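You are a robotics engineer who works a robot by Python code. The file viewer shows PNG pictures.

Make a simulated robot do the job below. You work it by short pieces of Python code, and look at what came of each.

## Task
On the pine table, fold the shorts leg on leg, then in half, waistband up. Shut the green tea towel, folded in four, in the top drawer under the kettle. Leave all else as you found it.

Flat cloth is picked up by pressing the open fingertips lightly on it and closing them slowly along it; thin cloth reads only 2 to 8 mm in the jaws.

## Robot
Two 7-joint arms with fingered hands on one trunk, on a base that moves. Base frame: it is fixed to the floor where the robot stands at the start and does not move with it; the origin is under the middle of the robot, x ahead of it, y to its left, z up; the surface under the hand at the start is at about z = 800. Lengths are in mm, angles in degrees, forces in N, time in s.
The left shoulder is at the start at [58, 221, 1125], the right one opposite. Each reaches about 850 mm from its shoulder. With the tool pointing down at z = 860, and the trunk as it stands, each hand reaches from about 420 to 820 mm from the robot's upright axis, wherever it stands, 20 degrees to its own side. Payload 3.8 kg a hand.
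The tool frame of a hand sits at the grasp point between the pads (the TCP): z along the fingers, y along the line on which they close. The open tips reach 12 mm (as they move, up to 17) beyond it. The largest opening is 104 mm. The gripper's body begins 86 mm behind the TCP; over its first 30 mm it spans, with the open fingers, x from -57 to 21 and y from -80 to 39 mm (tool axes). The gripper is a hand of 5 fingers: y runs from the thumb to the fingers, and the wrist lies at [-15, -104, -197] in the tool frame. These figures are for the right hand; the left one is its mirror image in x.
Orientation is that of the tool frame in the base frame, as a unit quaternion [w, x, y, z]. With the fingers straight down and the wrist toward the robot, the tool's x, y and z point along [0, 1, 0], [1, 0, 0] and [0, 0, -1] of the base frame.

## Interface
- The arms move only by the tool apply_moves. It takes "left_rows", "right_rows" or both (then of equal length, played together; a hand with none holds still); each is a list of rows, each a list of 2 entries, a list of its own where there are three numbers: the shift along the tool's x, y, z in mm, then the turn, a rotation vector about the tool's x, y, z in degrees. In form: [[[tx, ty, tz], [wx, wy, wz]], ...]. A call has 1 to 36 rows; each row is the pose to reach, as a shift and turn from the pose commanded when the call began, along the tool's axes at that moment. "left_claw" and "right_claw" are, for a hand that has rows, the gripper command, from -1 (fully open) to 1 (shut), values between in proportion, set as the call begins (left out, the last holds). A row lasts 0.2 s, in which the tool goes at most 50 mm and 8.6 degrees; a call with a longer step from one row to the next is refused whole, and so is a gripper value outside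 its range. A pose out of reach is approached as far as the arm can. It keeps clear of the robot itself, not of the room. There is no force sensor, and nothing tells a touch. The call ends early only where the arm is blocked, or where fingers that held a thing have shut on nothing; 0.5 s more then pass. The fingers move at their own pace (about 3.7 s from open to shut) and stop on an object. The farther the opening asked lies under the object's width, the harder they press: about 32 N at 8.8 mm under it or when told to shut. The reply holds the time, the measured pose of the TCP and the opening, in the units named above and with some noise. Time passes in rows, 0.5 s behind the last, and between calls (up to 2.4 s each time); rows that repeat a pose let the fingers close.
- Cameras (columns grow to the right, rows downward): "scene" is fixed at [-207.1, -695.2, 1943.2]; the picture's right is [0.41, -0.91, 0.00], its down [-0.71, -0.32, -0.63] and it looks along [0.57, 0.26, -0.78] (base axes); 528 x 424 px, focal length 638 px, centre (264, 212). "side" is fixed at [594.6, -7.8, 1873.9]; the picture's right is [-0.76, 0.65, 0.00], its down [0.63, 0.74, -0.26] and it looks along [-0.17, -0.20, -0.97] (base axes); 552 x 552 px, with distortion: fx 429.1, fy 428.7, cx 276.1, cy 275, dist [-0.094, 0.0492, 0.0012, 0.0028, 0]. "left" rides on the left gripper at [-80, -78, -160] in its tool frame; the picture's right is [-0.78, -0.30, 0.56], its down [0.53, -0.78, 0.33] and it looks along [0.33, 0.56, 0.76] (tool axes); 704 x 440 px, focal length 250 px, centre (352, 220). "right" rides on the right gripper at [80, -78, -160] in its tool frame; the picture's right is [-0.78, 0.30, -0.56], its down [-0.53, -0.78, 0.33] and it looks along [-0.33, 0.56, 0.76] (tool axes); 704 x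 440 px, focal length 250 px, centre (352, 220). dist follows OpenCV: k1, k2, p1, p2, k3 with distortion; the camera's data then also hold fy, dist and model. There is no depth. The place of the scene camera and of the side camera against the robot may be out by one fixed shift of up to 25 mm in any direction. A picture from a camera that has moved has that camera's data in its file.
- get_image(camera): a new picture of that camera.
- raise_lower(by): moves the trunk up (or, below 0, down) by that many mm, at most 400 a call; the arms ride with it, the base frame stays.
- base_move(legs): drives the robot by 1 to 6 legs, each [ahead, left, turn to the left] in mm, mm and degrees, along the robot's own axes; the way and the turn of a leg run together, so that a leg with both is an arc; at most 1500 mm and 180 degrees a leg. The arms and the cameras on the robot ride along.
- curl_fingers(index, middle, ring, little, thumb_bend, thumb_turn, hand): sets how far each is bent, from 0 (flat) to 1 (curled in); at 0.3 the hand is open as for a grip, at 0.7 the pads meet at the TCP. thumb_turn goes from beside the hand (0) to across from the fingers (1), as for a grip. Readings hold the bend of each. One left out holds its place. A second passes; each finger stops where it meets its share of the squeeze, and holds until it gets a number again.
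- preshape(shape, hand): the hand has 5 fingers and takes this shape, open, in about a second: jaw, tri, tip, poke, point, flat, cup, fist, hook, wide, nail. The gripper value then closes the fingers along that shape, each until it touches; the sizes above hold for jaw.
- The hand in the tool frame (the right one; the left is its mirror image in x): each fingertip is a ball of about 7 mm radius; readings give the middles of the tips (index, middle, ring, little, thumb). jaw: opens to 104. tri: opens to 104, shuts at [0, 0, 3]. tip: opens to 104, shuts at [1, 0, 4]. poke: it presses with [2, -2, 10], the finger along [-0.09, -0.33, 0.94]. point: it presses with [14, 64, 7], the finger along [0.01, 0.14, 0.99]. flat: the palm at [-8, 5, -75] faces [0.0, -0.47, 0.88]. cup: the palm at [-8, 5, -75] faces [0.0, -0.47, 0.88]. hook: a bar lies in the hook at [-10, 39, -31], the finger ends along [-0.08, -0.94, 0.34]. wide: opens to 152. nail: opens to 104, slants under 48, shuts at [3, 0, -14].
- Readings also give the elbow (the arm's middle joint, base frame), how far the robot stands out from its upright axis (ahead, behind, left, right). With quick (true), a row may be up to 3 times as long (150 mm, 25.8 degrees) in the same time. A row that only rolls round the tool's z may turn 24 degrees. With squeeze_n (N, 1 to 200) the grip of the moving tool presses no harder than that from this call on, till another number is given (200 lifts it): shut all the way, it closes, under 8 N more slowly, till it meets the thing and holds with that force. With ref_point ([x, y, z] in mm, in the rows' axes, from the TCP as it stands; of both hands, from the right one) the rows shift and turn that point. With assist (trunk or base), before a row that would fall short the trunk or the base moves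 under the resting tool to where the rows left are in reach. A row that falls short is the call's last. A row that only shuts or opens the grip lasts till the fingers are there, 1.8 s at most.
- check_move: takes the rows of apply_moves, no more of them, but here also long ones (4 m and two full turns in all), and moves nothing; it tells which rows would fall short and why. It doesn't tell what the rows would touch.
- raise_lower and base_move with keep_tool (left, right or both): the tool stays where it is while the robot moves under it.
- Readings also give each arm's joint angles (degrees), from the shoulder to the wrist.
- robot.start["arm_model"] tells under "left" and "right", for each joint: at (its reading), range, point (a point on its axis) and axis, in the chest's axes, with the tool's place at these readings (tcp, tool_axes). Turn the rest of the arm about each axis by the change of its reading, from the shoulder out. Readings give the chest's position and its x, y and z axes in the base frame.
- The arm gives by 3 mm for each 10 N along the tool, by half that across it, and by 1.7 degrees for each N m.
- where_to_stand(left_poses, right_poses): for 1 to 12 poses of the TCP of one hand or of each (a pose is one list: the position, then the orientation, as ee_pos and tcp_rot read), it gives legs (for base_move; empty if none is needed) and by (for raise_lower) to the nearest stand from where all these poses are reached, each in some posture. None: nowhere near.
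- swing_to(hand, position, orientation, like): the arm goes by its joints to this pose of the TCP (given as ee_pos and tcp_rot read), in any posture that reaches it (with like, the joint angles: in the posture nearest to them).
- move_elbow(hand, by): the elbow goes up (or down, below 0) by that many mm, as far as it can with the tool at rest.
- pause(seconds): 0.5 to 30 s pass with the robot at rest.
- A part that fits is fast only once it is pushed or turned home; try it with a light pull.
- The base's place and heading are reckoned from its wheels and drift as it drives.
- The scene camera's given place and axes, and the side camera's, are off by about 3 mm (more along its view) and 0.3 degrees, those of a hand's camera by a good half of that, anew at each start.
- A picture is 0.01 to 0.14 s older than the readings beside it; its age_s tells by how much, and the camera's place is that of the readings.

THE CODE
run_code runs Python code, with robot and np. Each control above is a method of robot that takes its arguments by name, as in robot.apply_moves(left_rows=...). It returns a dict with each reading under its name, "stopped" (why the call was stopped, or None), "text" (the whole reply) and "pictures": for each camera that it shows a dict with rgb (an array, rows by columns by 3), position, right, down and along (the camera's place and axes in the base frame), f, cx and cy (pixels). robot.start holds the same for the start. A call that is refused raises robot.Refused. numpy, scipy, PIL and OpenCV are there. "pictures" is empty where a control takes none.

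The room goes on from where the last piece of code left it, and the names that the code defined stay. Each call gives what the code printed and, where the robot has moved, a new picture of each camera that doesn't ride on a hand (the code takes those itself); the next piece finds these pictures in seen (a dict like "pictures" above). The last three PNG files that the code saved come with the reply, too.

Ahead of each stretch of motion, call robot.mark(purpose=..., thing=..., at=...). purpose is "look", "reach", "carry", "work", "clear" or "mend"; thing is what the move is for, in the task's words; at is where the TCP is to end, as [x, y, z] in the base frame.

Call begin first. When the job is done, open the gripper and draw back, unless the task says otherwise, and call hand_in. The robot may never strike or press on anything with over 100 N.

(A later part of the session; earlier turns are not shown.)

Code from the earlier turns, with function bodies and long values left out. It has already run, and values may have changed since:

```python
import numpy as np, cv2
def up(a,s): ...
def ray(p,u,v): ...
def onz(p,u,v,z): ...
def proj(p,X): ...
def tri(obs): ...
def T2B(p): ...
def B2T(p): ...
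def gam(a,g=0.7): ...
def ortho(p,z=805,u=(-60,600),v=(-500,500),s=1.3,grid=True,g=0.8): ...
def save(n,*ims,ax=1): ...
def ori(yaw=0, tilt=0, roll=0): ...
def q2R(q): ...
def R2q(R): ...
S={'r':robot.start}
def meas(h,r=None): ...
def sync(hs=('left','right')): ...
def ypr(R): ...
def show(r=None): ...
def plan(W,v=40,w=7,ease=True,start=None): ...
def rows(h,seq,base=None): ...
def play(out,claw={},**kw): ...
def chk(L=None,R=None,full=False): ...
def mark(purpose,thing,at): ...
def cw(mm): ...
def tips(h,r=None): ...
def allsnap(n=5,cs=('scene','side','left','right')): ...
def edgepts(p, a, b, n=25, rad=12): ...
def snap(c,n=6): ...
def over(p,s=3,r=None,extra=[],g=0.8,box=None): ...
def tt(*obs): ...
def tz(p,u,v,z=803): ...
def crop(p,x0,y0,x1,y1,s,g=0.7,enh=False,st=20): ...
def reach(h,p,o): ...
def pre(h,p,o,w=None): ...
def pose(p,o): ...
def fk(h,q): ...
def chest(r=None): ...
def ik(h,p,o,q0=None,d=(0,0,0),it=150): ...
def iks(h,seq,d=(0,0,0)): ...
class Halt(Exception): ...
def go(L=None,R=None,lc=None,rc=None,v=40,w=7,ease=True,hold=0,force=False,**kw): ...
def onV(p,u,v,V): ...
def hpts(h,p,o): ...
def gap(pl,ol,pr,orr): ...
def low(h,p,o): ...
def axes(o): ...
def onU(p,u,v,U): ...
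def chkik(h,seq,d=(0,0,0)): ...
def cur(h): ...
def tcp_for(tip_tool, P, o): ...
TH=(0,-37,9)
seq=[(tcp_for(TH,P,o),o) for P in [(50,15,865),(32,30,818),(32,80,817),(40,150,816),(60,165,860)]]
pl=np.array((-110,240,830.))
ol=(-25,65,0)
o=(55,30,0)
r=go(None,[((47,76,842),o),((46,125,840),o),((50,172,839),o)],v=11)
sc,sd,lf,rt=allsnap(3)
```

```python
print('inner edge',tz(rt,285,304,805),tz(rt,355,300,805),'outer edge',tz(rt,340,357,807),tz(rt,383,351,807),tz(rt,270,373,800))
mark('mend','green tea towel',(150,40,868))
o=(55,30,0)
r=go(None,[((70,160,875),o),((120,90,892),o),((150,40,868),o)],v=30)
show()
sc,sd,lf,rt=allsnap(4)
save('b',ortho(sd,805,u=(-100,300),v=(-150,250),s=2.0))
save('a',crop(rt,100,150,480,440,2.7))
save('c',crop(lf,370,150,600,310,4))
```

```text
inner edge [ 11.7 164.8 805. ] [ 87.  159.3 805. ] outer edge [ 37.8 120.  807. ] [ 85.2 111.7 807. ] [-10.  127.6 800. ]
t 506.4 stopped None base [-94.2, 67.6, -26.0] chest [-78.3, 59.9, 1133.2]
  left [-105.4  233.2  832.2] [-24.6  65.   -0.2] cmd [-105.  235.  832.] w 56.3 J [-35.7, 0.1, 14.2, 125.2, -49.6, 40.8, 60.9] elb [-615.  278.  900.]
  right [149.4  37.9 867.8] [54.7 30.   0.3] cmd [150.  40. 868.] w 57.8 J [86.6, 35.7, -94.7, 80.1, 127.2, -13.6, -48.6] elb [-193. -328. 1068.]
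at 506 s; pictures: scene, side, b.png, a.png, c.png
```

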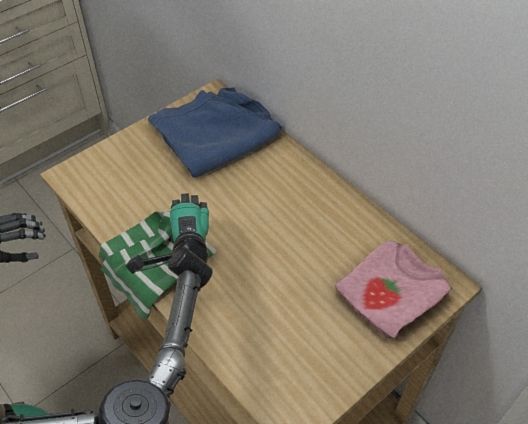

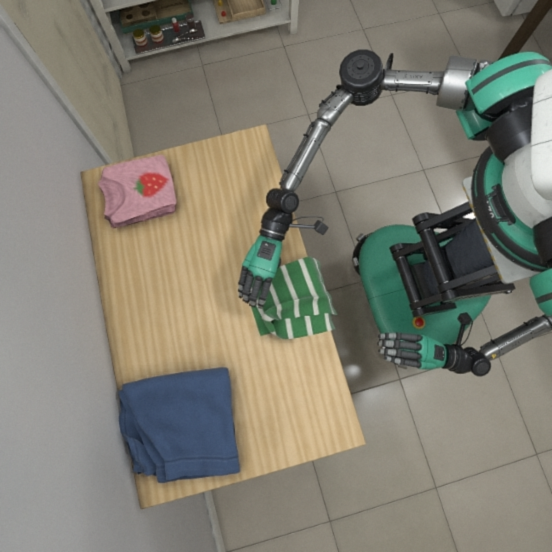

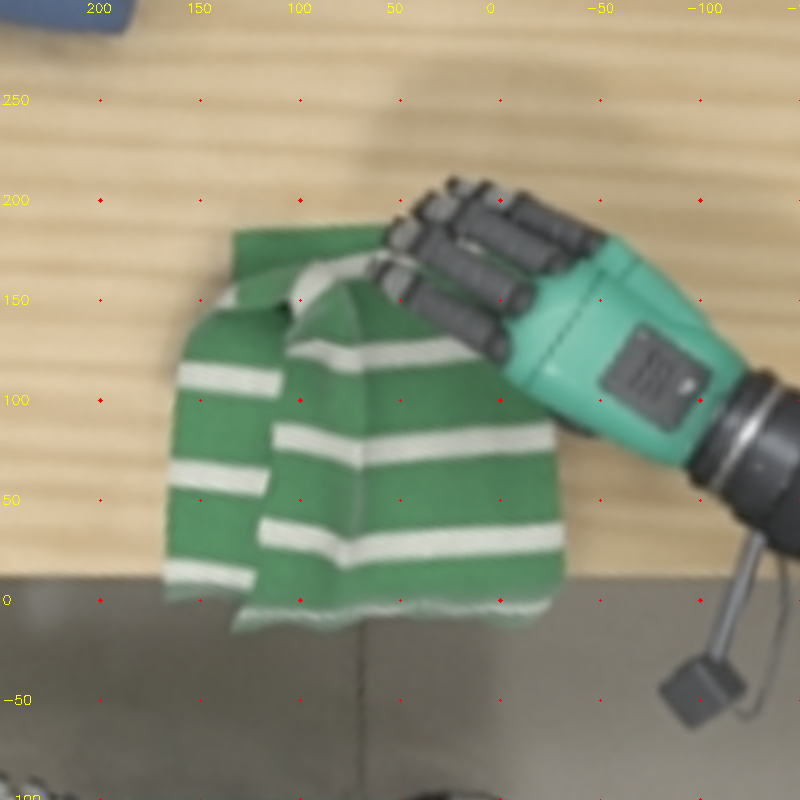

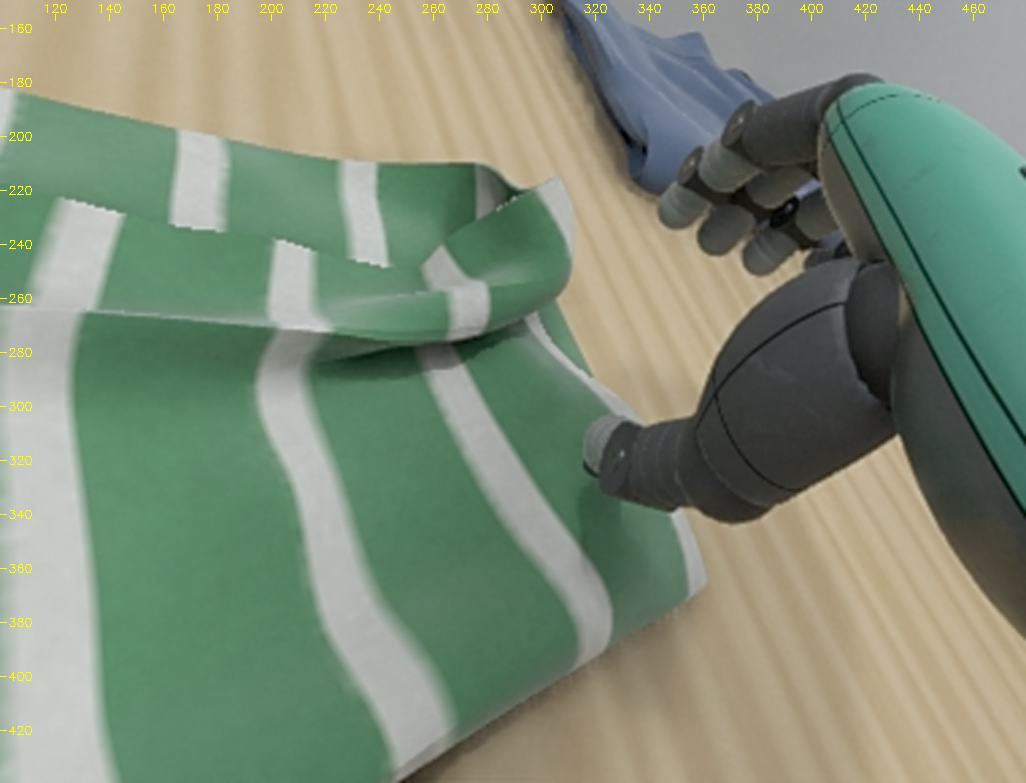

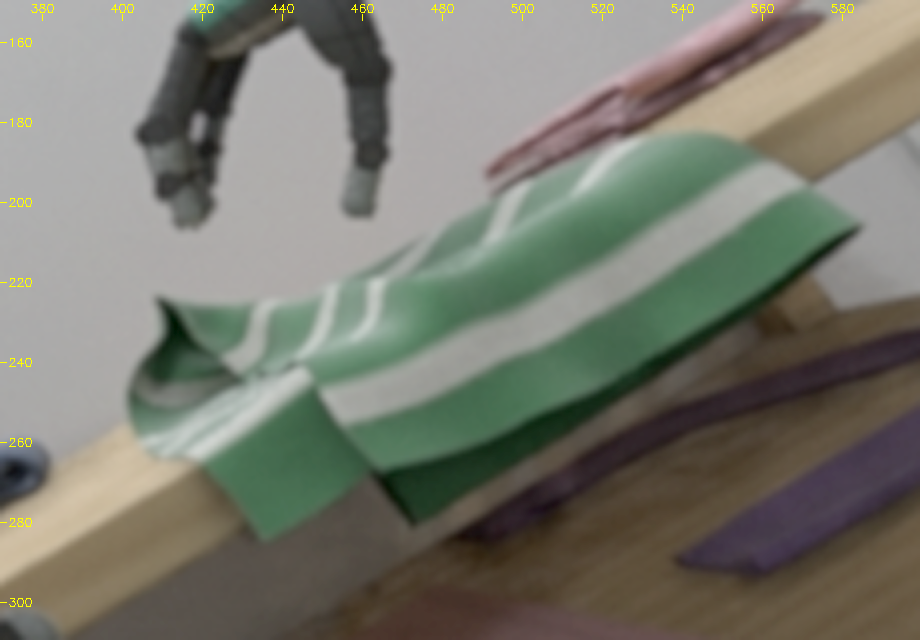

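```python
o=(55,30,0)
seq=[((163,72,841),o),((172,130,838),o),((180,178,836),(52,32,0))]
chkik('right',seq)
mark('mend','green tea towel',(180,178,836))
r=go(None,seq,v=11)
show()
sc,sd,lf,rt=allsnap(4)
save('b',ortho(sd,805,u=(-100,300),v=(-150,250),s=2.0))
save('a',crop(rt,50,150,480,440,2.4))
save('c',crop(lf,370,150,600,310,4))
```

```text
right (163, 72, 841) (55, 30, 0) [ 60.  22. -55.  71.  85. -32. -38.] 0.0 0.0 [-212. -266.  962.]
right (172, 130, 838) (55, 30, 0) [ 64.  13. -60.  63.  83. -28. -35.] 0.0 0.0 [-193. -223.  973.]
right (180, 178, 836) (52, 32, 0) [ 68.   7. -67.  56.  80. -20. -27.] 0.0 0.0 [-181. -189.  984.]
t 509.8 stopped None base [-94.2, 67.6, -26.0] chest [-78.2, 59.8, 1133.3]
  left [-105.3  233.2  832.1] [-24.6  65.   -0.2] cmd [-105.  235.  832.] w 56.3 J [-35.7, 0.1, 14.2, 125.2, -49.6, 40.8, 60.9] elb [-615.  278.  900.]
  right [180.  176.8 836.2] [51.9 31.9  0.2] cmd [180. 178. 836.] w 57.9 J [84.9, 9.2, -99.0, 56.9, 122.2, -5.1, -39.3] elb [-155. -200. 1049.]
at 510 s; pictures: scene, side, b.png, a.png, c.png
```

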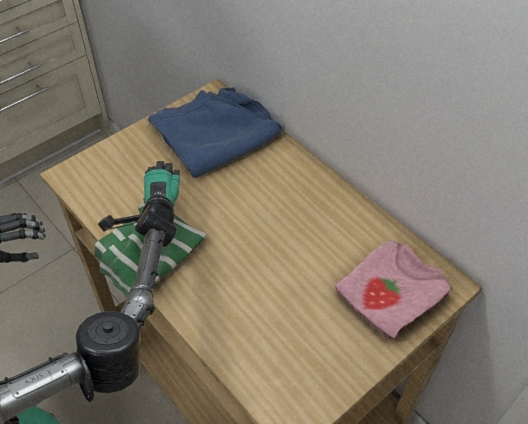

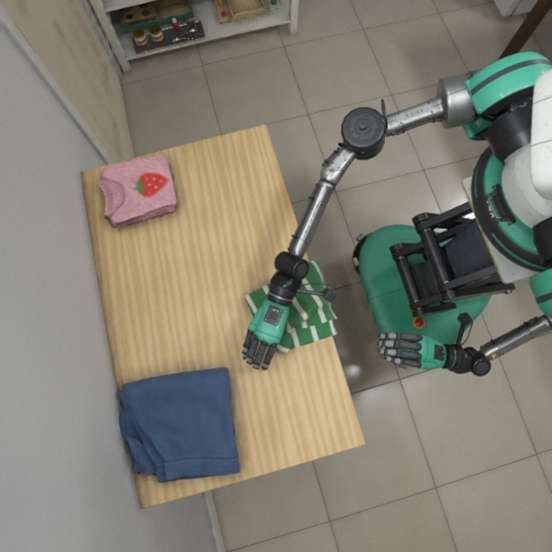

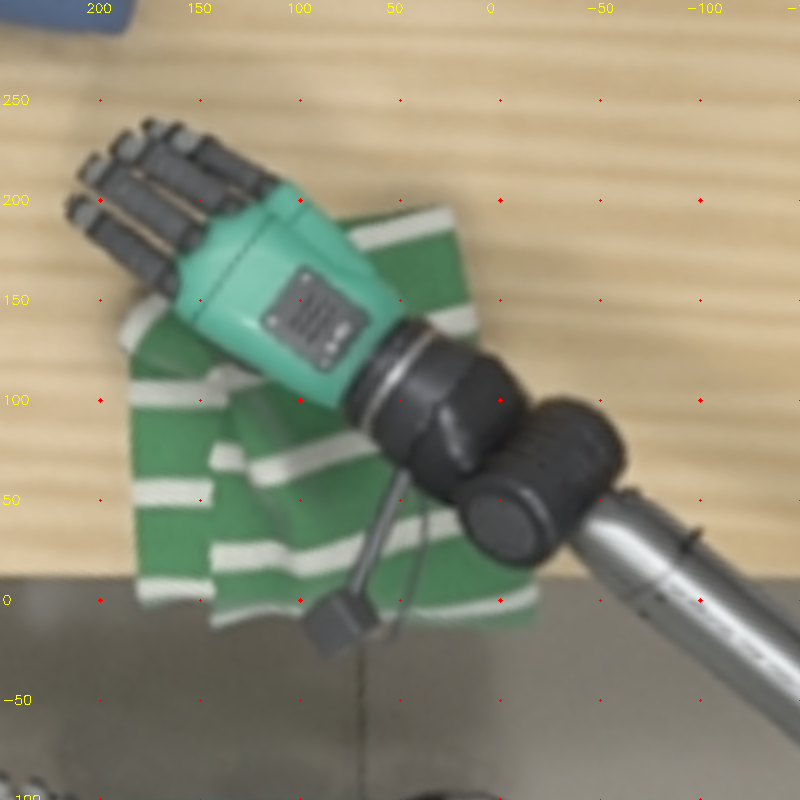

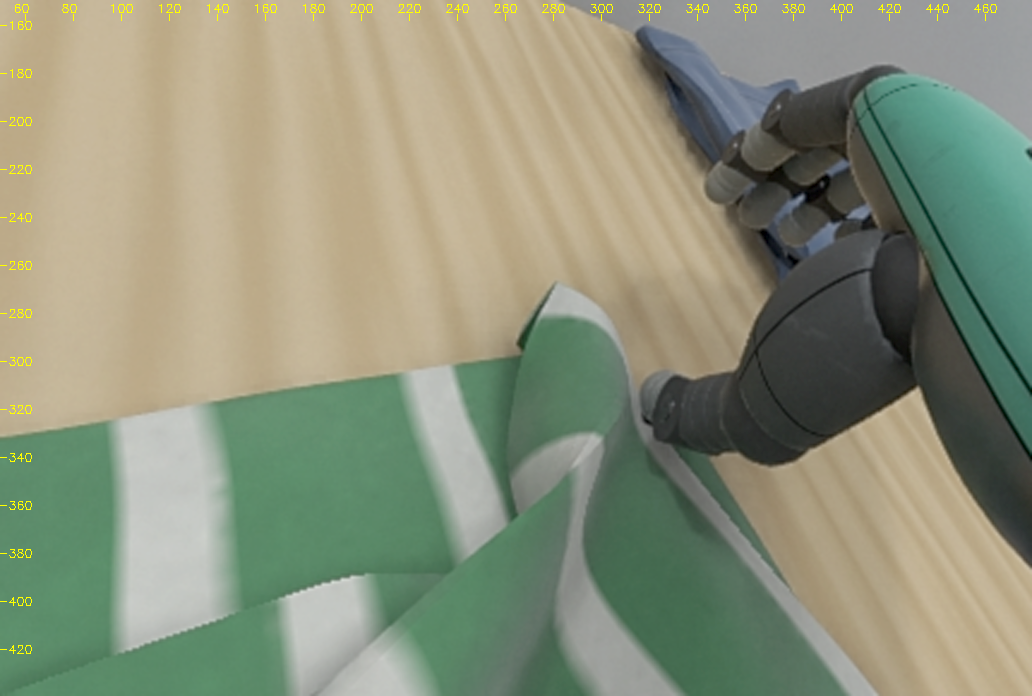

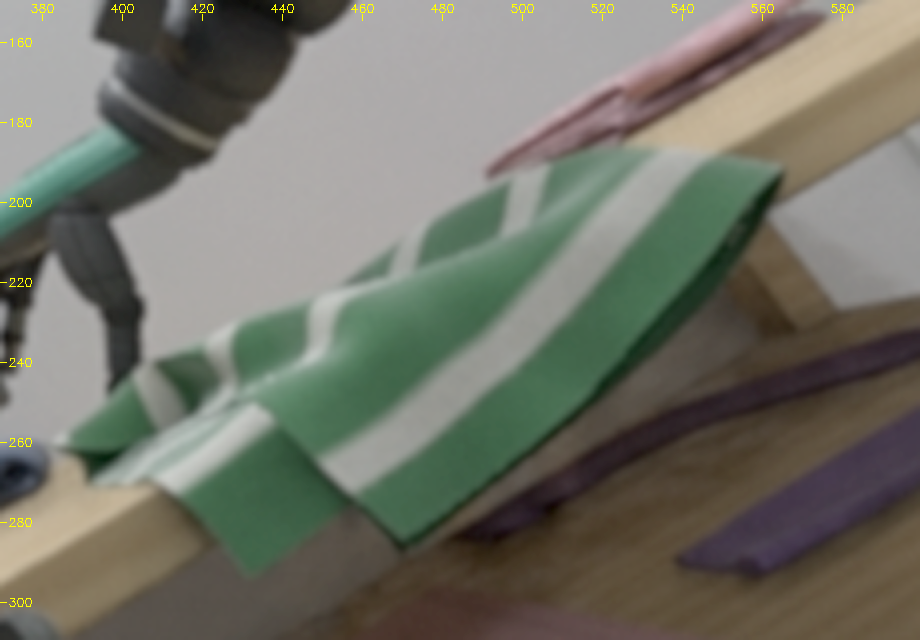

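```python
mark('clear','green tea towel',(170,-40,930))
r=go(None,[((185,165,875),(52,30,0)),((185,70,915),(52,25,0)),((170,-40,930),(50,20,0))],v=35)
show()
sc,sd,lf,rt=allsnap(6)
save('b',ortho(sd,805,u=(-80,260),v=(-80,260),s=2.6))
save('a',crop(rt,0,50,400,400,2.4))
save('c',crop(sc,85,190,225,325,6))
```

```text
t 512.3 stopped None base [-94.2, 67.6, -26.0] chest [-78.1, 59.9, 1133.4]
  left [-105.3  233.2  832. ] [-24.6  65.   -0.2] cmd [-105.  235.  832.] w 56.3 J [-35.7, 0.1, 14.2, 125.2, -49.6, 40.9, 60.9] elb [-615.  278.  900.]
  right [169.5 -40.6 929.7] [50.1 20.1  0.1] cmd [170. -40. 930.] w 57.9 J [109.1, 39.2, -112.5, 79.8, 132.0, -22.0, -36.9] elb [-199. -344. 1157.]
at 512 s; pictures: scene, side, b.png, a.png, c.png
```

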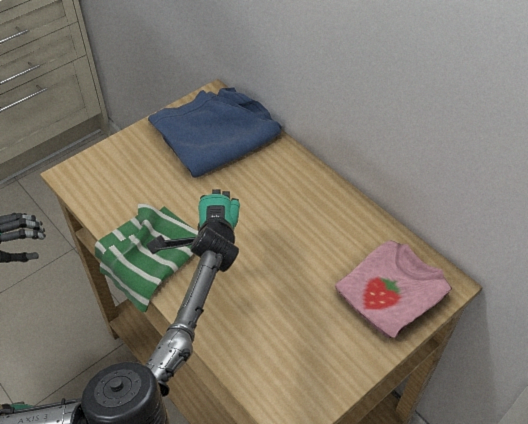

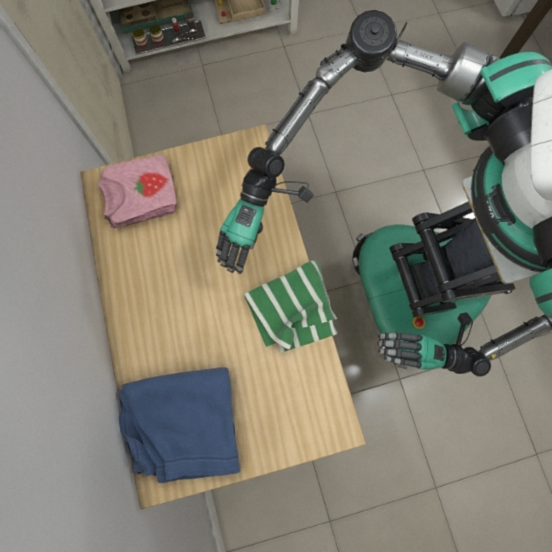

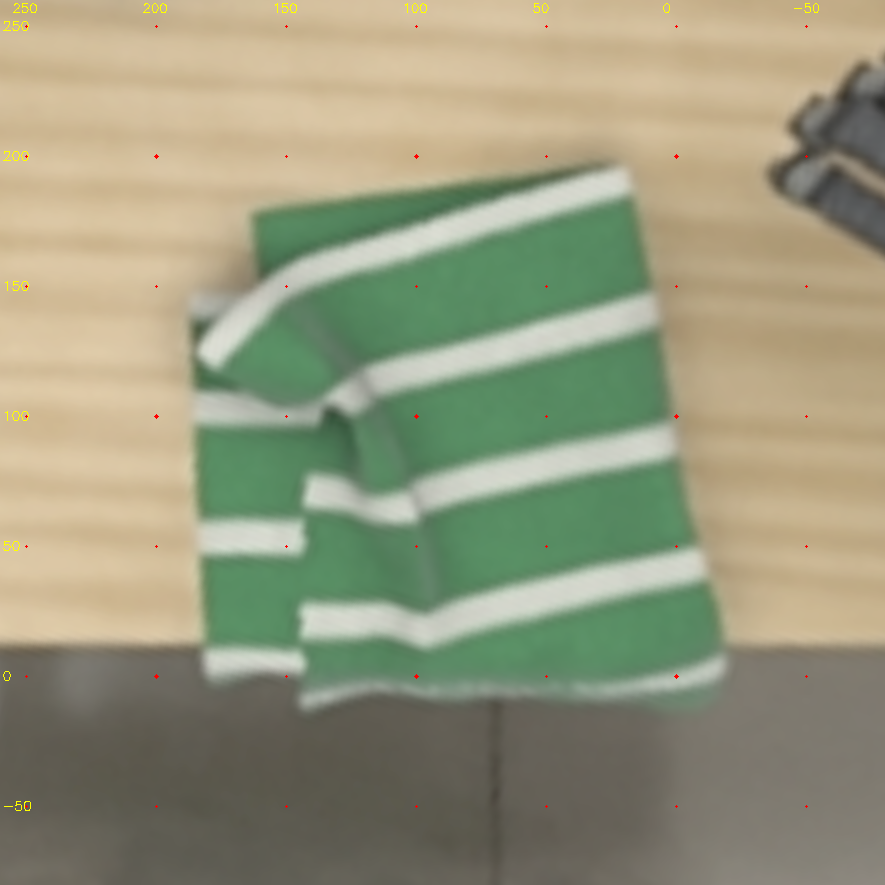

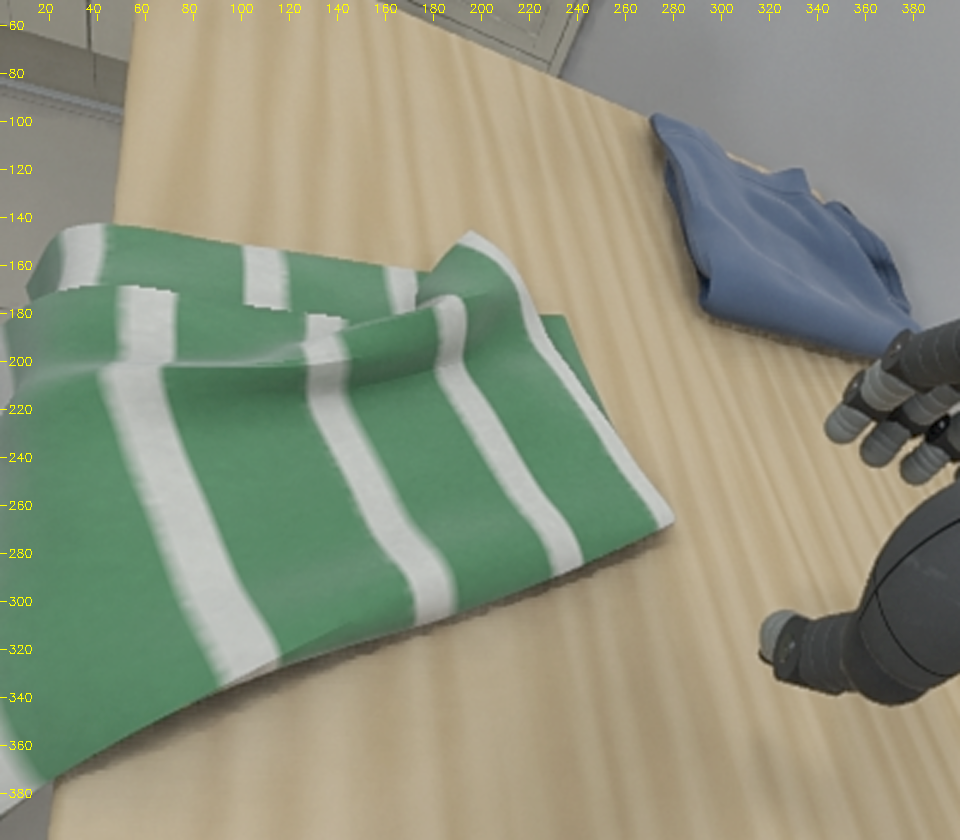

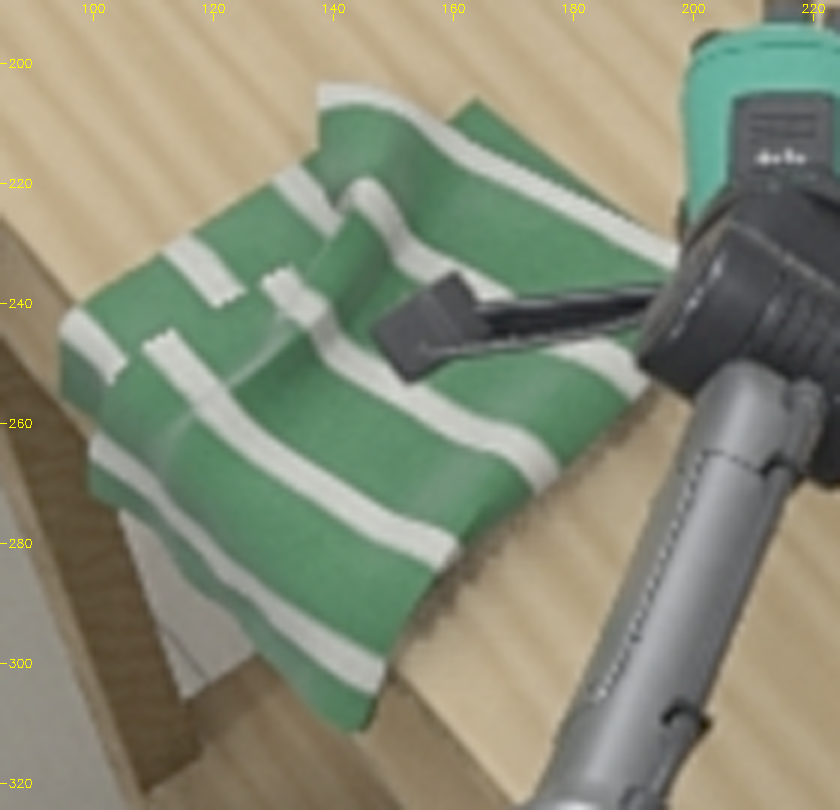

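```python
save('a',ortho(sd,0,u=(-1400,700),v=(-900,1600),s=0.42,grid=False))
save('b',rt['rgb'],lf['rgb'],ax=0)
print(S['r']['stands out'], S['r']['robot x, y, heading'])
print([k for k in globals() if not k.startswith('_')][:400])
```

```text
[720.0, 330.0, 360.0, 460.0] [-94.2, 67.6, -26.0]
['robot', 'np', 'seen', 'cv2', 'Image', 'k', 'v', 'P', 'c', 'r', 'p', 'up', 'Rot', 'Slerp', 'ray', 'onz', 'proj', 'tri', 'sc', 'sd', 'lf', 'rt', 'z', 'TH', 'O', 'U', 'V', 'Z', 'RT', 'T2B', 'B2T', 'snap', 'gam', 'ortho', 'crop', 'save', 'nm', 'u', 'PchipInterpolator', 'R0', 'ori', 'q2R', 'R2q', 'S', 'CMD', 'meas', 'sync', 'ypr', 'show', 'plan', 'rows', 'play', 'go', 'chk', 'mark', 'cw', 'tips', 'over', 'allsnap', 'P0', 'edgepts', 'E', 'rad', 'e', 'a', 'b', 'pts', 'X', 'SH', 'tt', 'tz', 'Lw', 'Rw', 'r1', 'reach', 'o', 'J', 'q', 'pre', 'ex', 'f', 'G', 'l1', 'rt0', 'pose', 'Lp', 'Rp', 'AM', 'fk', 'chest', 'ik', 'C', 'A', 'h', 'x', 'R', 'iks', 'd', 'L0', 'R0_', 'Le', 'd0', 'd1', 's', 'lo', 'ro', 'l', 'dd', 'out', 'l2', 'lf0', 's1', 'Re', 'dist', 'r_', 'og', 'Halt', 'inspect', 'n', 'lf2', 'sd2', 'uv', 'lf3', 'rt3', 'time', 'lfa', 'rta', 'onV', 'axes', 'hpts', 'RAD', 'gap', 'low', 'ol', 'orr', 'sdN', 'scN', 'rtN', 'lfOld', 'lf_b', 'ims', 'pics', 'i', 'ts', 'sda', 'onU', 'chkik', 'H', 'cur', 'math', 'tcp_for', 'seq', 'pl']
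at 512 s; pictures: a.png, b.png
```

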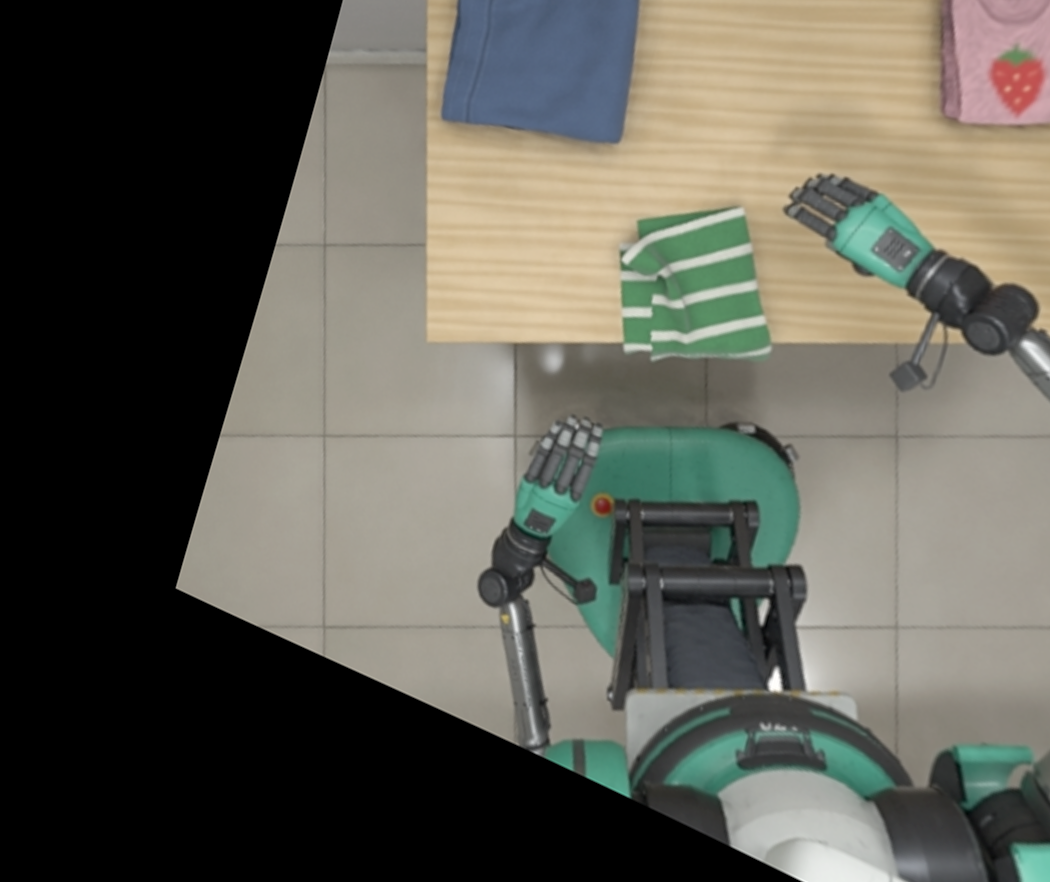

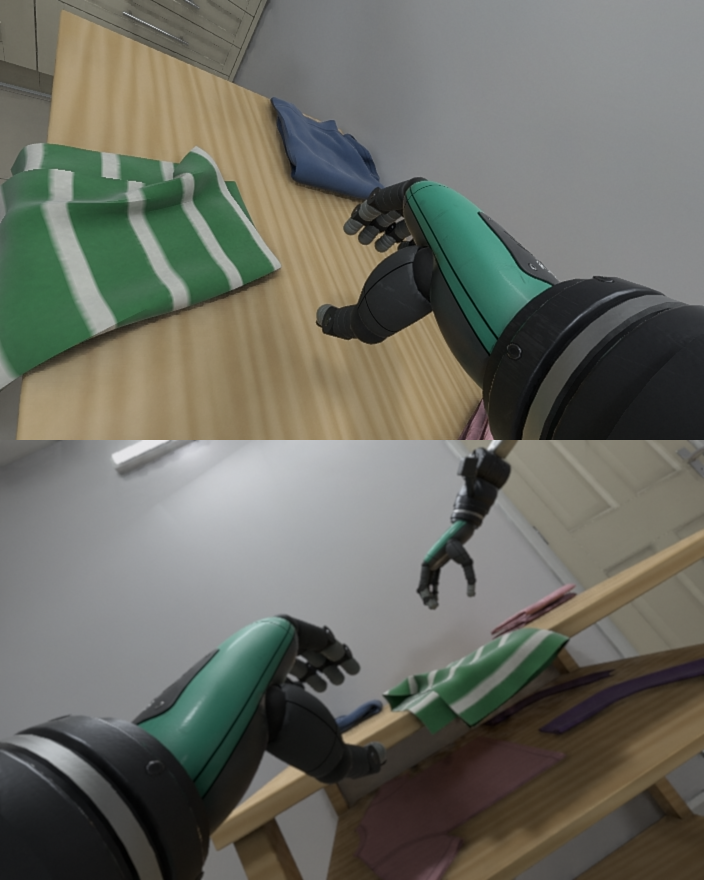

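```python
def base_T():
    x,y,h=S['r']['robot x, y, heading']
    p=B2T(np.array([x,y,0.])); return np.array([p[0],p[1],h+24.7])
print(base_T())
# arm IK for a hypothetical stand: express the goal in the present base's frame
def rel(p,o,st):
    b=base_T(); a=np.radians(b[2]-st[2]); Rz=np.array([[np.cos(a),-np.sin(a)],[np.sin(a),np.cos(a)]])
    q=b[:2]+Rz@(np.array(p[:2],float)-np.array(st[:2],float))
    return (round(float(q[0])),round(float(q[1])),p[2]),(round(o[0]+b[2]-st[2]),o[1],o[2])
def chkst(h,seq,st):
    chkik(h,[rel(p,o,st) for p,o in seq])
chkik('right',[((-30,-170,900),(30,60,0))])
for st in [(-300,680,55),(-280,720,50),(-330,660,45),(-250,760,40)]:
    print('stand',st)
    chkst('right',[((200,1225,800),(80,62,0)),((200,1020,800),(80,62,0)),((200,840,800),(75,62,0))],st)
print({k:(v if k!='joints' else None) for k,v in robot.start['arm_model'].items()} if False else [ (j['range']) for j in robot.start['arm_model']['right']['joints']] if 'joints' in robot.start['arm_model']['right'] else robot.start['arm_model']['right'])
```

```text
[-489.79795157   46.15210326   -1.3       ]
right (-30, -170, 900) (30, 60, 0) [ 38.  89. -72. 126.  82.  43. -20.] 0.0 0.0 [-419. -468. 1101.]
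stand (-300, 680, 55)
right (241, -67, 800) (24, 62, 0) [ 53.  24. -63.  53.  54.  30.  -1.] 0.0 0.0 [-239. -274.  934.]
right (70, -181, 800) (24, 62, 0) [ 33.  61. -64.  95.  72.  41. -14.] 0.0 0.0 [-366. -421.  983.]
right (-79, -281, 800) (19, 62, 0) [ 17.  86. -72. 109.  76.  67. -14.] 0.0 0.0 [-428. -465. 1081.]
stand (-280, 720, 50)
right (204, -13, 800) (29, 62, 0) [ 50.  25. -64.  63.  58.  28.  -8.] 0.0 0.0 [-251. -280.  926.]
right (44, -141, 800) (29, 62, 0) [ 32.  61. -65.  99.  69.  41. -15.] 0.0 0.0 [-369. -421.  981.]
right (-96, -253, 800) (24, 62, 0) [ 16.  86. -72. 111.  71.  67. -13.] 0.0 0.0 [-429. -466. 1081.]
stand (-330, 660, 45)
right (285, 53, 800) (34, 62, 0) [ -64.  145.   95.    4.  162. -113. -170.] 588.6 101.1 [-196. -324. 1203.]
right (137, -88, 800) (34, 62, 0) [  18.    1.    6.   79.  106.  -42. -104.] 0.0 0.0 [-364. -185.  843.]
right (7, -213, 800) (29, 62, 0) [ 17.  70. -54. 100.  59.  46.  -2.] 0.0 0.0 [-409. -444. 1011.]
stand (-250, 760, 40)
right (155, 98, 800) (39, 62, 0) [ 50.  19. -70.  66.  58.  27. -10.] 0.0 0.0 [-245. -251.  918.]
right (20, -56, 800) (39, 62, 0) [ 32.  55. -66. 101.  60.  35. -12.] 0.0 0.0 [-359. -402.  957.]
right (-99, -191, 800) (34, 62, 0) [ 16.  82. -68. 112.  62.  59. -11.] 0.0 0.0 [-425. -462. 1062.]
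{'at': [-10.78, 52.15, 43.54, 125.66, 62.69, -86.44, 6.97], 'range': [[-66.0, 170.0], [-23.0, 147.0], [-147.0, 147.0], [2.0, 144.0], [-164.0, 164.0], [-115.0, 115.0], [-172.0, 172.0]], 'point': [[39.7, -151.9, 0.2], [39.7, -221.0, 0.3], [29.7, -290.2, -52.5], [30.3, -464.1, -163.9], [118.0, -478.1, -100.6], [280.3, -452.0, 50.0], [320.2, -452.3, 12.2]], 'axis': [[0.0, -1.0, 0.0001], [-0.9824, 0.0, 0.1868], [-0.1146, -0.7897, -0.6026], [-0.5699, -0.4446, 0.691], [0.7279, 0.117, 0.6756], [0.0772, -0.9931, 0.0887], [0.7251, -0.0052, -0.6886]], 'slides': [False, False, False, False, False, False, False], 'tcp': [415.9, -438.0, -127.3], 'tool_axes': [[0.0064, 1.0, -0.0008], [0.9863, -0.0061, 0.1647], [0.1647, -0.0018, -0.9863]]}
at 512 s; pictures: none, as the robot has not moved
```

```python
mark('reach','top drawer',(0,-130,915))
r=go(None,[((90,-90,925),(40,40,0)),((0,-130,915),(29,60,0))],rc=cw(50),v=40)
show()
b0=base_T()
mark('reach','top drawer',(100,800,915))
r=robot.base_move(legs=[[130,430,35]]); S['r']=r; sync()
print(r['stopped'], b0, base_T())
show()
sc,sd,lf,rt=allsnap(4)
rtA,lfA=rt,lf
save('b',rt['rgb'],lf['rgb'],ax=0)
```

```text
t 514.4 stopped None base [-94.2, 67.6, -26.0] chest [-78.4, 60.0, 1134.0]
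  left [-105.3  233.1  832.1] [-24.6  65.   -0.2] cmd [-105.  235.  832.] w 56.3 J [-35.6, 0.1, 14.2, 125.0, -49.6, 40.9, 60.8] elb [-614.  278.  901.]
  right [-4.000e-01 -1.310e+02  9.156e+02] [28.5 60.   0.5] cmd [  -0. -130.  915.] w 49.8 J [83.1, 80.7, -114.0, 127.1, 98.1, 43.1, -31.9] elb [-376. -461. 1096.]
None [-489.79795157   46.15210326   -1.3       ] [-491.17983654  494.27416297   33.3       ]
t 517.3 stopped None base [91.8, 475.3, 8.6] chest [113.8, 476.7, 1134.1]
  left [-277.1  868.4  832.5] [10.  65.  -0.1] cmd [-277.1  868.4  832.5] w 56.3 J [-35.6, 0.1, 14.2, 125.0, -49.6, 40.9, 60.8] elb [-721.  616.  901.]
  right [ 16.7 628.7 915.1] [63.3 60.   0.4] cmd [ 16.7 628.7 915.1] w 49.8 J [83.1, 80.7, -114.0, 127.0, 98.1, 43.1, -31.8] elb [-104.  145. 1096.]
at 517 s; pictures: scene, side, b.png
```

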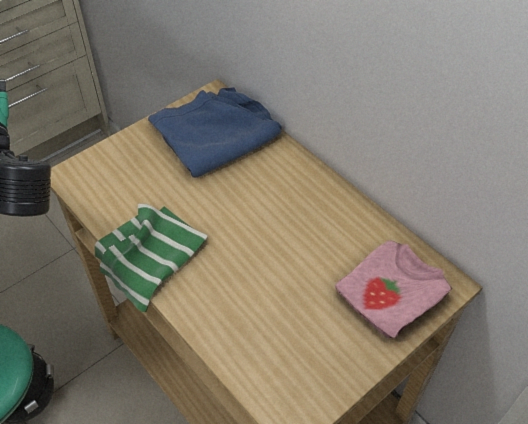

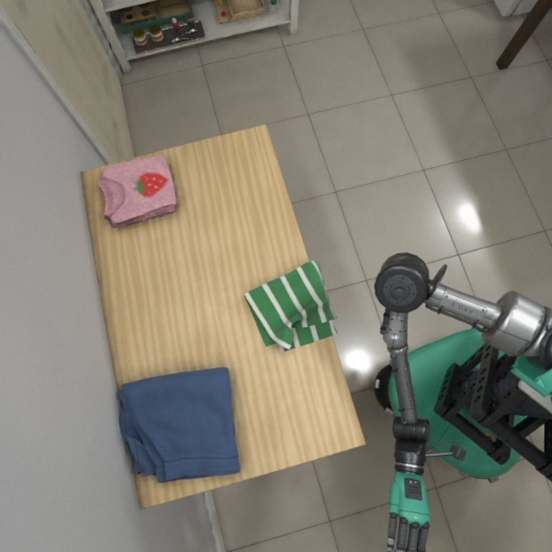

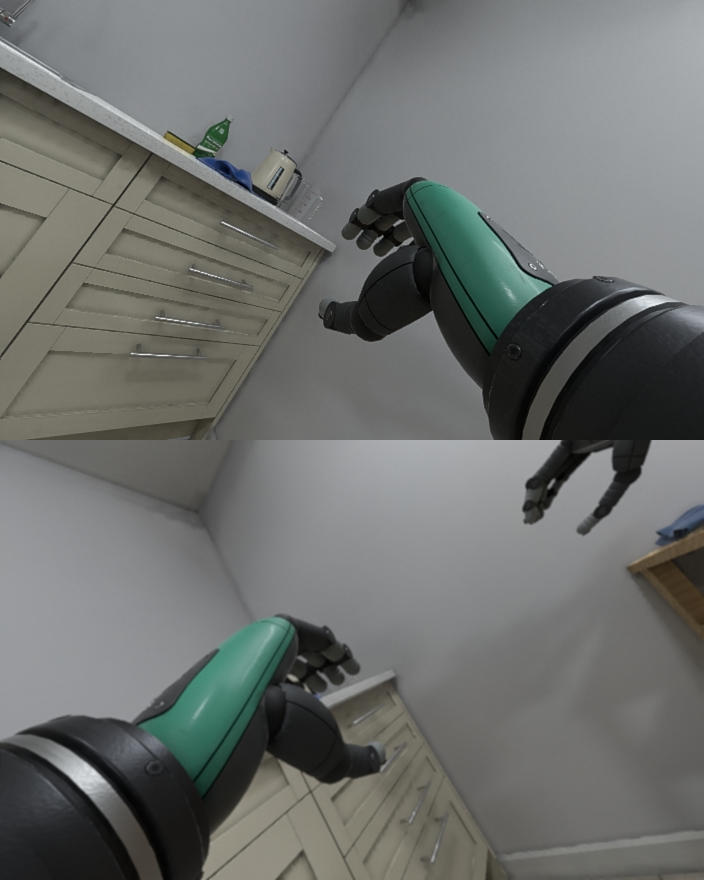

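```python
sc,sd,lf,rt=allsnap(8); rtA,lfA=rt,lf
save('a',crop(rt,90,100,350,380,3.8))
save('b',crop(lf,270,210,470,440,4.5))
```

```text
at 517 s; pictures: a.png, b.png
```

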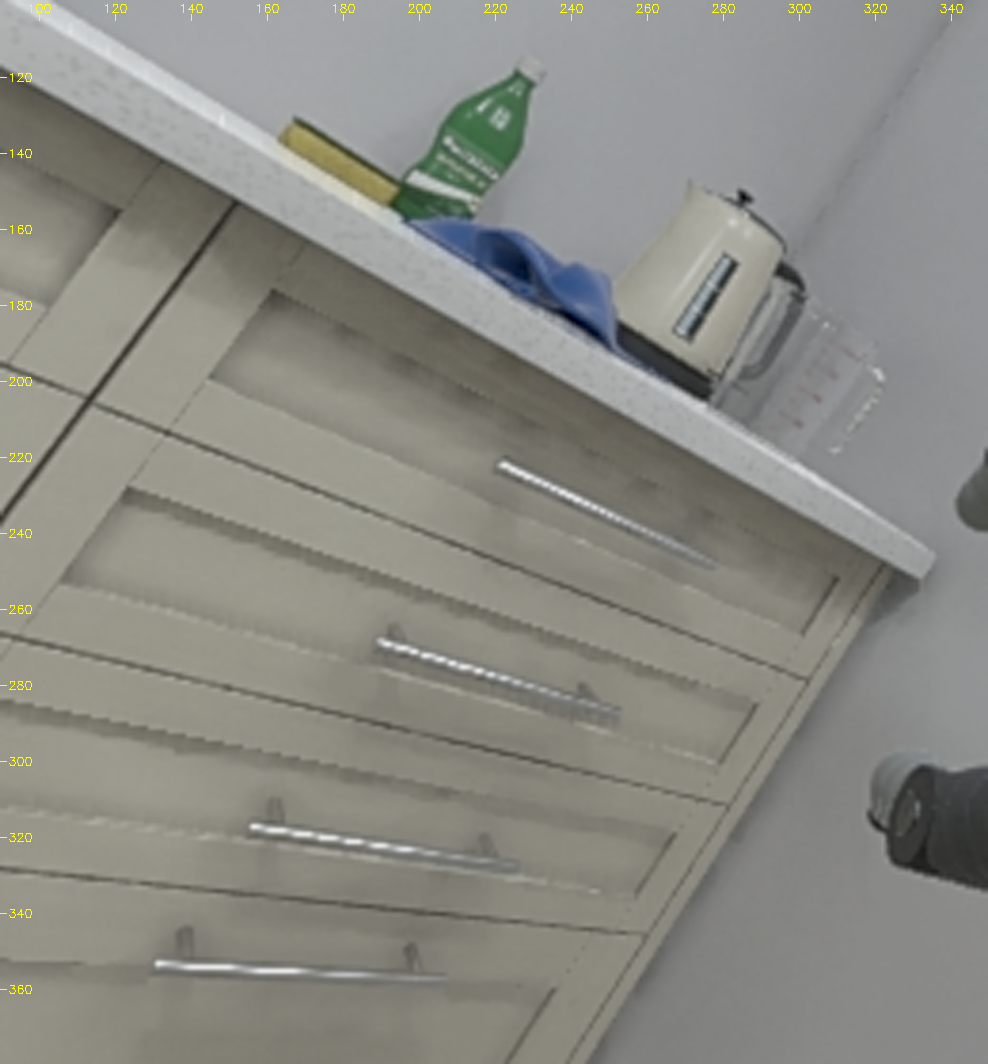

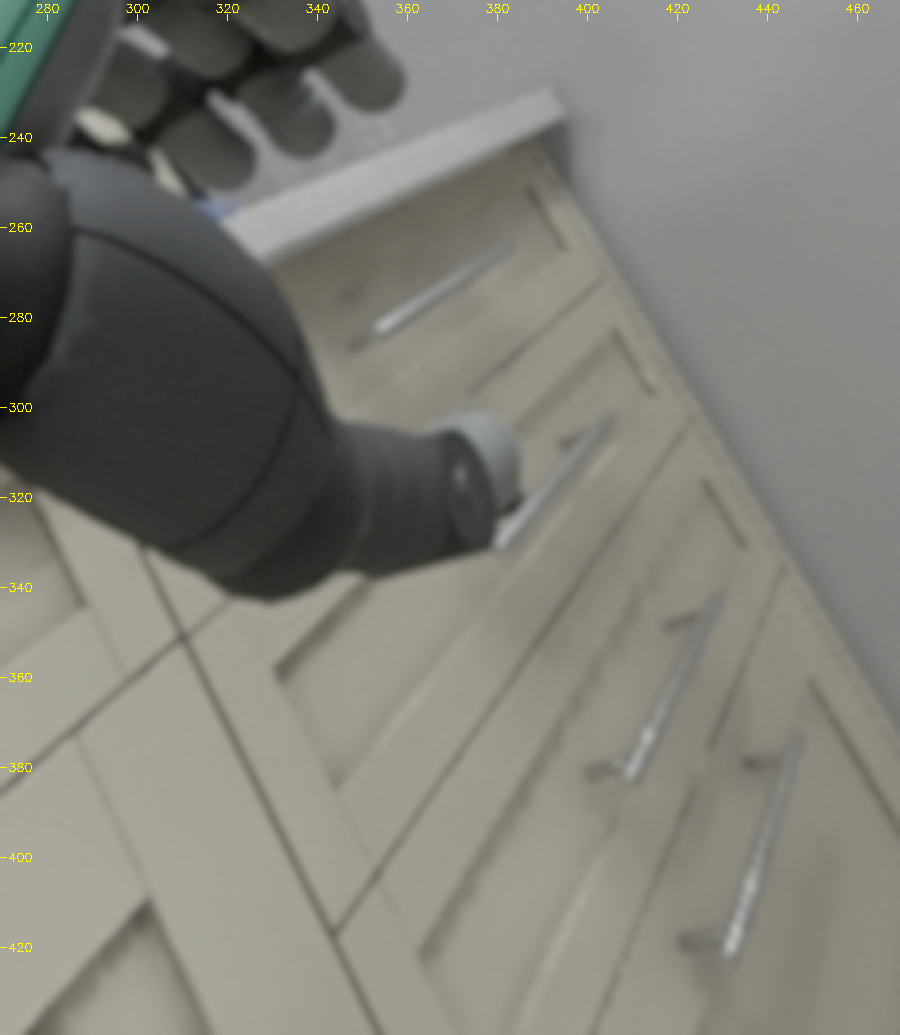

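```python
for nm_,a_,b_ in [('h1 L',(220.5,221.7),(353,283)),('h1 R',(278.5,248.5),(384,263.5)),('h2 L',(189,268.7),(380,331)),('h2 R',(253,287),(406,302.5)),
 ('h3 L',(155,317),(408.5,383)),('h3 R',(226.5,327.5),(429.5,341.5)),('h4 L',(130.5,353.3),(431.5,422)),('h4 R',(207,357.5),(446.5,373)),
 ('post4 L foot',(138.5,344.5),(421,419)),('post4 R foot',(197.5,348.5),(435.5,379)),('post3 L foot',(162,310.5),(400,381)),
 ('gap12 left',(113,206),(310.5,351.5)),('gap12 right',(302,278.5),(404,271.5)),('gap23 right',(281,311),(423,303.5)),('gap34 right',(259,345.5),(443.5,335)),
 ('counter top R',(336,246),(392,229)),('counter bot R',(331.5,252.5),(395.5,236)),('panel2 TL',(122.5,228),(330,358)),('panel2 BL',(106,253),(344,385))]:
    print(nm_,tt((rt,*a_),(lf,*b_)))
```

```text
h1 L (array([ 156.5, 1203.5,  805.8]), [2.2, 2.2])
h1 R (array([ 357.2, 1193.4,  805.9]), [0.1, 0.1])
h2 L (array([ 161.1, 1207.5,  656.1]), [1.4, 1.4])
h2 R (array([ 363.8, 1202.3,  655.5]), [1.8, 1.8])
h3 L (array([ 161.8, 1210.7,  506.3]), [0.8, 0.8])
h3 R (array([ 363.2, 1201. ,  509.4]), [0.3, 0.3])
h4 L (array([ 162.7, 1208.7,  400.4]), [0.1, 0.1])
h4 R (array([ 371.6, 1211.5,  395.5]), [0.0, 0.0])
post4 L foot (array([ 185.1, 1251.5,  396. ]), [0.4, 0.4])
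post4 R foot (array([ 345.1, 1244.2,  400.4]), [0.3, 0.3])
post3 L foot (array([ 183.8, 1249.7,  504.9]), [1.1, 1.1])
gap12 left (array([ -41.3, 1252.2,  728.3]), [2.6, 2.6])
gap12 right (array([ 566.4, 1243.5,  728.8]), [0.1, 0.1])
gap23 right (array([ 570.3, 1248.2,  578.2]), [1.3, 1.3])
gap34 right (array([ 559.5, 1237.4,  436.1]), [1.1, 1.1])
counter top R (array([ 575.7, 1190. ,  909.7]), [0.4, 0.4])
counter bot R (array([ 580.2, 1195.8,  877.5]), [0.8, 0.8])
panel2 TL (array([  -3.2, 1249.2,  688.9]), [2.1, 2.1])
panel2 BL (array([7.0000e-01, 1.2528e+03, 6.2100e+02]), [2.9, 2.9])
at 517 s; pictures: none, as the robot has not moved
```

```python
def rp(a,l,z,yaw,tilt,roll,st=None):
    b=base_T() if st is None else st; c,s=np.cos(np.radians(b[2])),np.sin(np.radians(b[2]))
    return (round(float(b[0]+c*a-s*l)),round(float(b[1]+s*a+c*l)),z),(round(float(b[2]+yaw)),tilt,roll)
def leg_to(st):
    b=base_T(); th=np.radians(st[2]-b[2]); d=np.array(st[:2],float)-b[:2]
    a=np.radians(b[2])+th/2; k=1 if abs(th)<1e-6 else (th/2)/np.sin(th/2)
    return [float(k*(np.cos(a)*d[0]+np.sin(a)*d[1])),float(k*(-np.sin(a)*d[0]+np.cos(a)*d[1])),float(np.degrees(th))]
for st in [(-245,715,50),(-260,715,55)]:
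    print('stand',st,leg_to(st))
    chkst('right',[((190,1100,810),(74,80,0)),((225,1210,805),(74,80,0)),((225,1020,805),(74,80,0)),((225,830,805),(74,80,0))],st)
    chkst('right',[((225,830,805),(74,65,0))],st)
    print(rp(400,160,1010,-20,35,0,st))
chkik('left',[rp(400,160,1010,-20,35,0)])
chkik('left',[rp(380,200,1000,-20,35,0)])
```

```text
stand (-245, 715, 50) [331.813061534402, 1.3292762210701379, 16.700000000000003]
right (36, 738, 810) (57, 80, 0) [ 31.  37. -64.  83.  63.  56. -23.] 0.0 0.0 [-144.  274.  901.]
right (101, 833, 805) (57, 80, 0) [ 47.  17. -67.  50.  58.  56. -11.] 0.0 0.0 [-131.  396.  907.]
right (47, 651, 805) (57, 80, 0) [ 25.  49. -62.  89.  61.  61. -17.] 0.0 0.0 [-146.  212.  928.]
right (-8, 469, 805) (57, 80, 0) [  0.  72. -56. 100.  60.  83. -12.] 0.0 0.0 [-169.  116. 1014.]
right (-8, 469, 805) (57, 65, 0) [ 12.  85. -70. 112.  71.  72. -17.] 0.0 0.0 [-147.  108. 1077.]
((-110, 1124, 1010), (30, 35, 0))
stand (-260, 715, 55) [321.53836524315415, -2.6668107184160155, 21.700000000000003]
right (69, 686, 810) (52, 80, 0) [ 28.  42. -61.  85.  66.  59. -23.] 0.0 0.0 [-144.  244.  912.]
right (142, 775, 805) (52, 80, 0) [ 45.  24. -64.  55.  61.  56. -12.] 0.0 0.0 [-123.  358.  908.]
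right (72, 598, 805) (52, 80, 0) [ 21.  54. -59.  90.  64.  65. -17.] 0.0 0.0 [-150.  187.  943.]
right (2, 422, 805) (52, 80, 0) [ -5.  76. -54.  99.  64.  89. -12.] 0.0 0.0 [-170.  107. 1030.]
right (2, 422, 805) (52, 65, 0) [  9.  89. -73. 111.  75.  79. -16.] 0.0 0.0 [-148.  104. 1094.]
((-162, 1134, 1010), (35, 35, 0))
left (-245, 848, 1010) (13, 35, 0) [-64.  -6.  15. 142.  41. -47. -23.] 417.7 48.5 [-775.  543. 1017.]
left (-283, 870, 1000) (13, 35, 0) [-64. -14.  20. 142.  58. -50. -38.] 373.3 44.8 [-749.  513. 1019.]
at 517 s; pictures: none, as the robot has not moved
```

```python
pl,ol=rp(380,100,930,-55,60,0)
chkik('left',[(pl,ol)])
pr,orr=rp(490,-175,900,28,64,0)
print(gap(np.array(pl,float),ol,np.array((16.7,628.7,915.1)),(63,60,0)))
mark('reach','top drawer',(200,990,915))
r=go([(pl,ol)],None,v=40)
show()
r=robot.base_move(legs=[leg_to((-250,715,51))]); S['r']=r; sync()
print(r['stopped'], base_T())
show()
sc,sd,lf,rt=allsnap(6)
rtB,lfB=rt,lf
save('b',rt['rgb'],lf['rgb'],ax=0)
```

```text
left (-228, 786, 930) (-22, 60, 0) [-26.  43.   5. 136. -45.  29.  86.] 0.0 0.0 [-753.  826.  938.]
(253, 'idx', 'cam')
t 519.0 stopped None base [91.8, 475.2, 8.5] chest [114.3, 477.9, 1133.8]
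  left [-228.4  786.9  930.7] [-22.2  60.    0.2] cmd [-228.  786.  930.] w 56.3 J [-25.7, 43.3, 5.5, 136.3, -45.0, 28.9, 85.7] elb [-755.  828.  938.]
  right [ 16.4 629.9 915.2] [63.3 60.   0.4] cmd [ 16.7 628.7 915.1] w 49.8 J [83.1, 80.7, -114.0, 127.1, 98.1, 43.1, -31.8] elb [-104.  145. 1095.]
None [-246.20122066  720.98483267   51.1       ]
t 522.1 stopped None base [409.1, 578.9, 26.4] chest [424.2, 584.3, 1133.8]
  left [ -86.8 1073.4  930.3] [-4.8 60.1  0.3] cmd [ -86.8 1073.4  930.3] w 56.3 J [-25.6, 43.2, 5.3, 136.2, -44.9, 29.0, 85.6] elb [-599.  954.  938.]
  right [193.9 997.1 915.5] [81.  60.   0.3] cmd [193.9 997.1 915.5] w 49.8 J [83.1, 80.7, -114.0, 127.1, 98.1, 43.1, -31.8] elb [ 226.  498. 1095.]
at 522 s; pictures: scene, side, b.png
```

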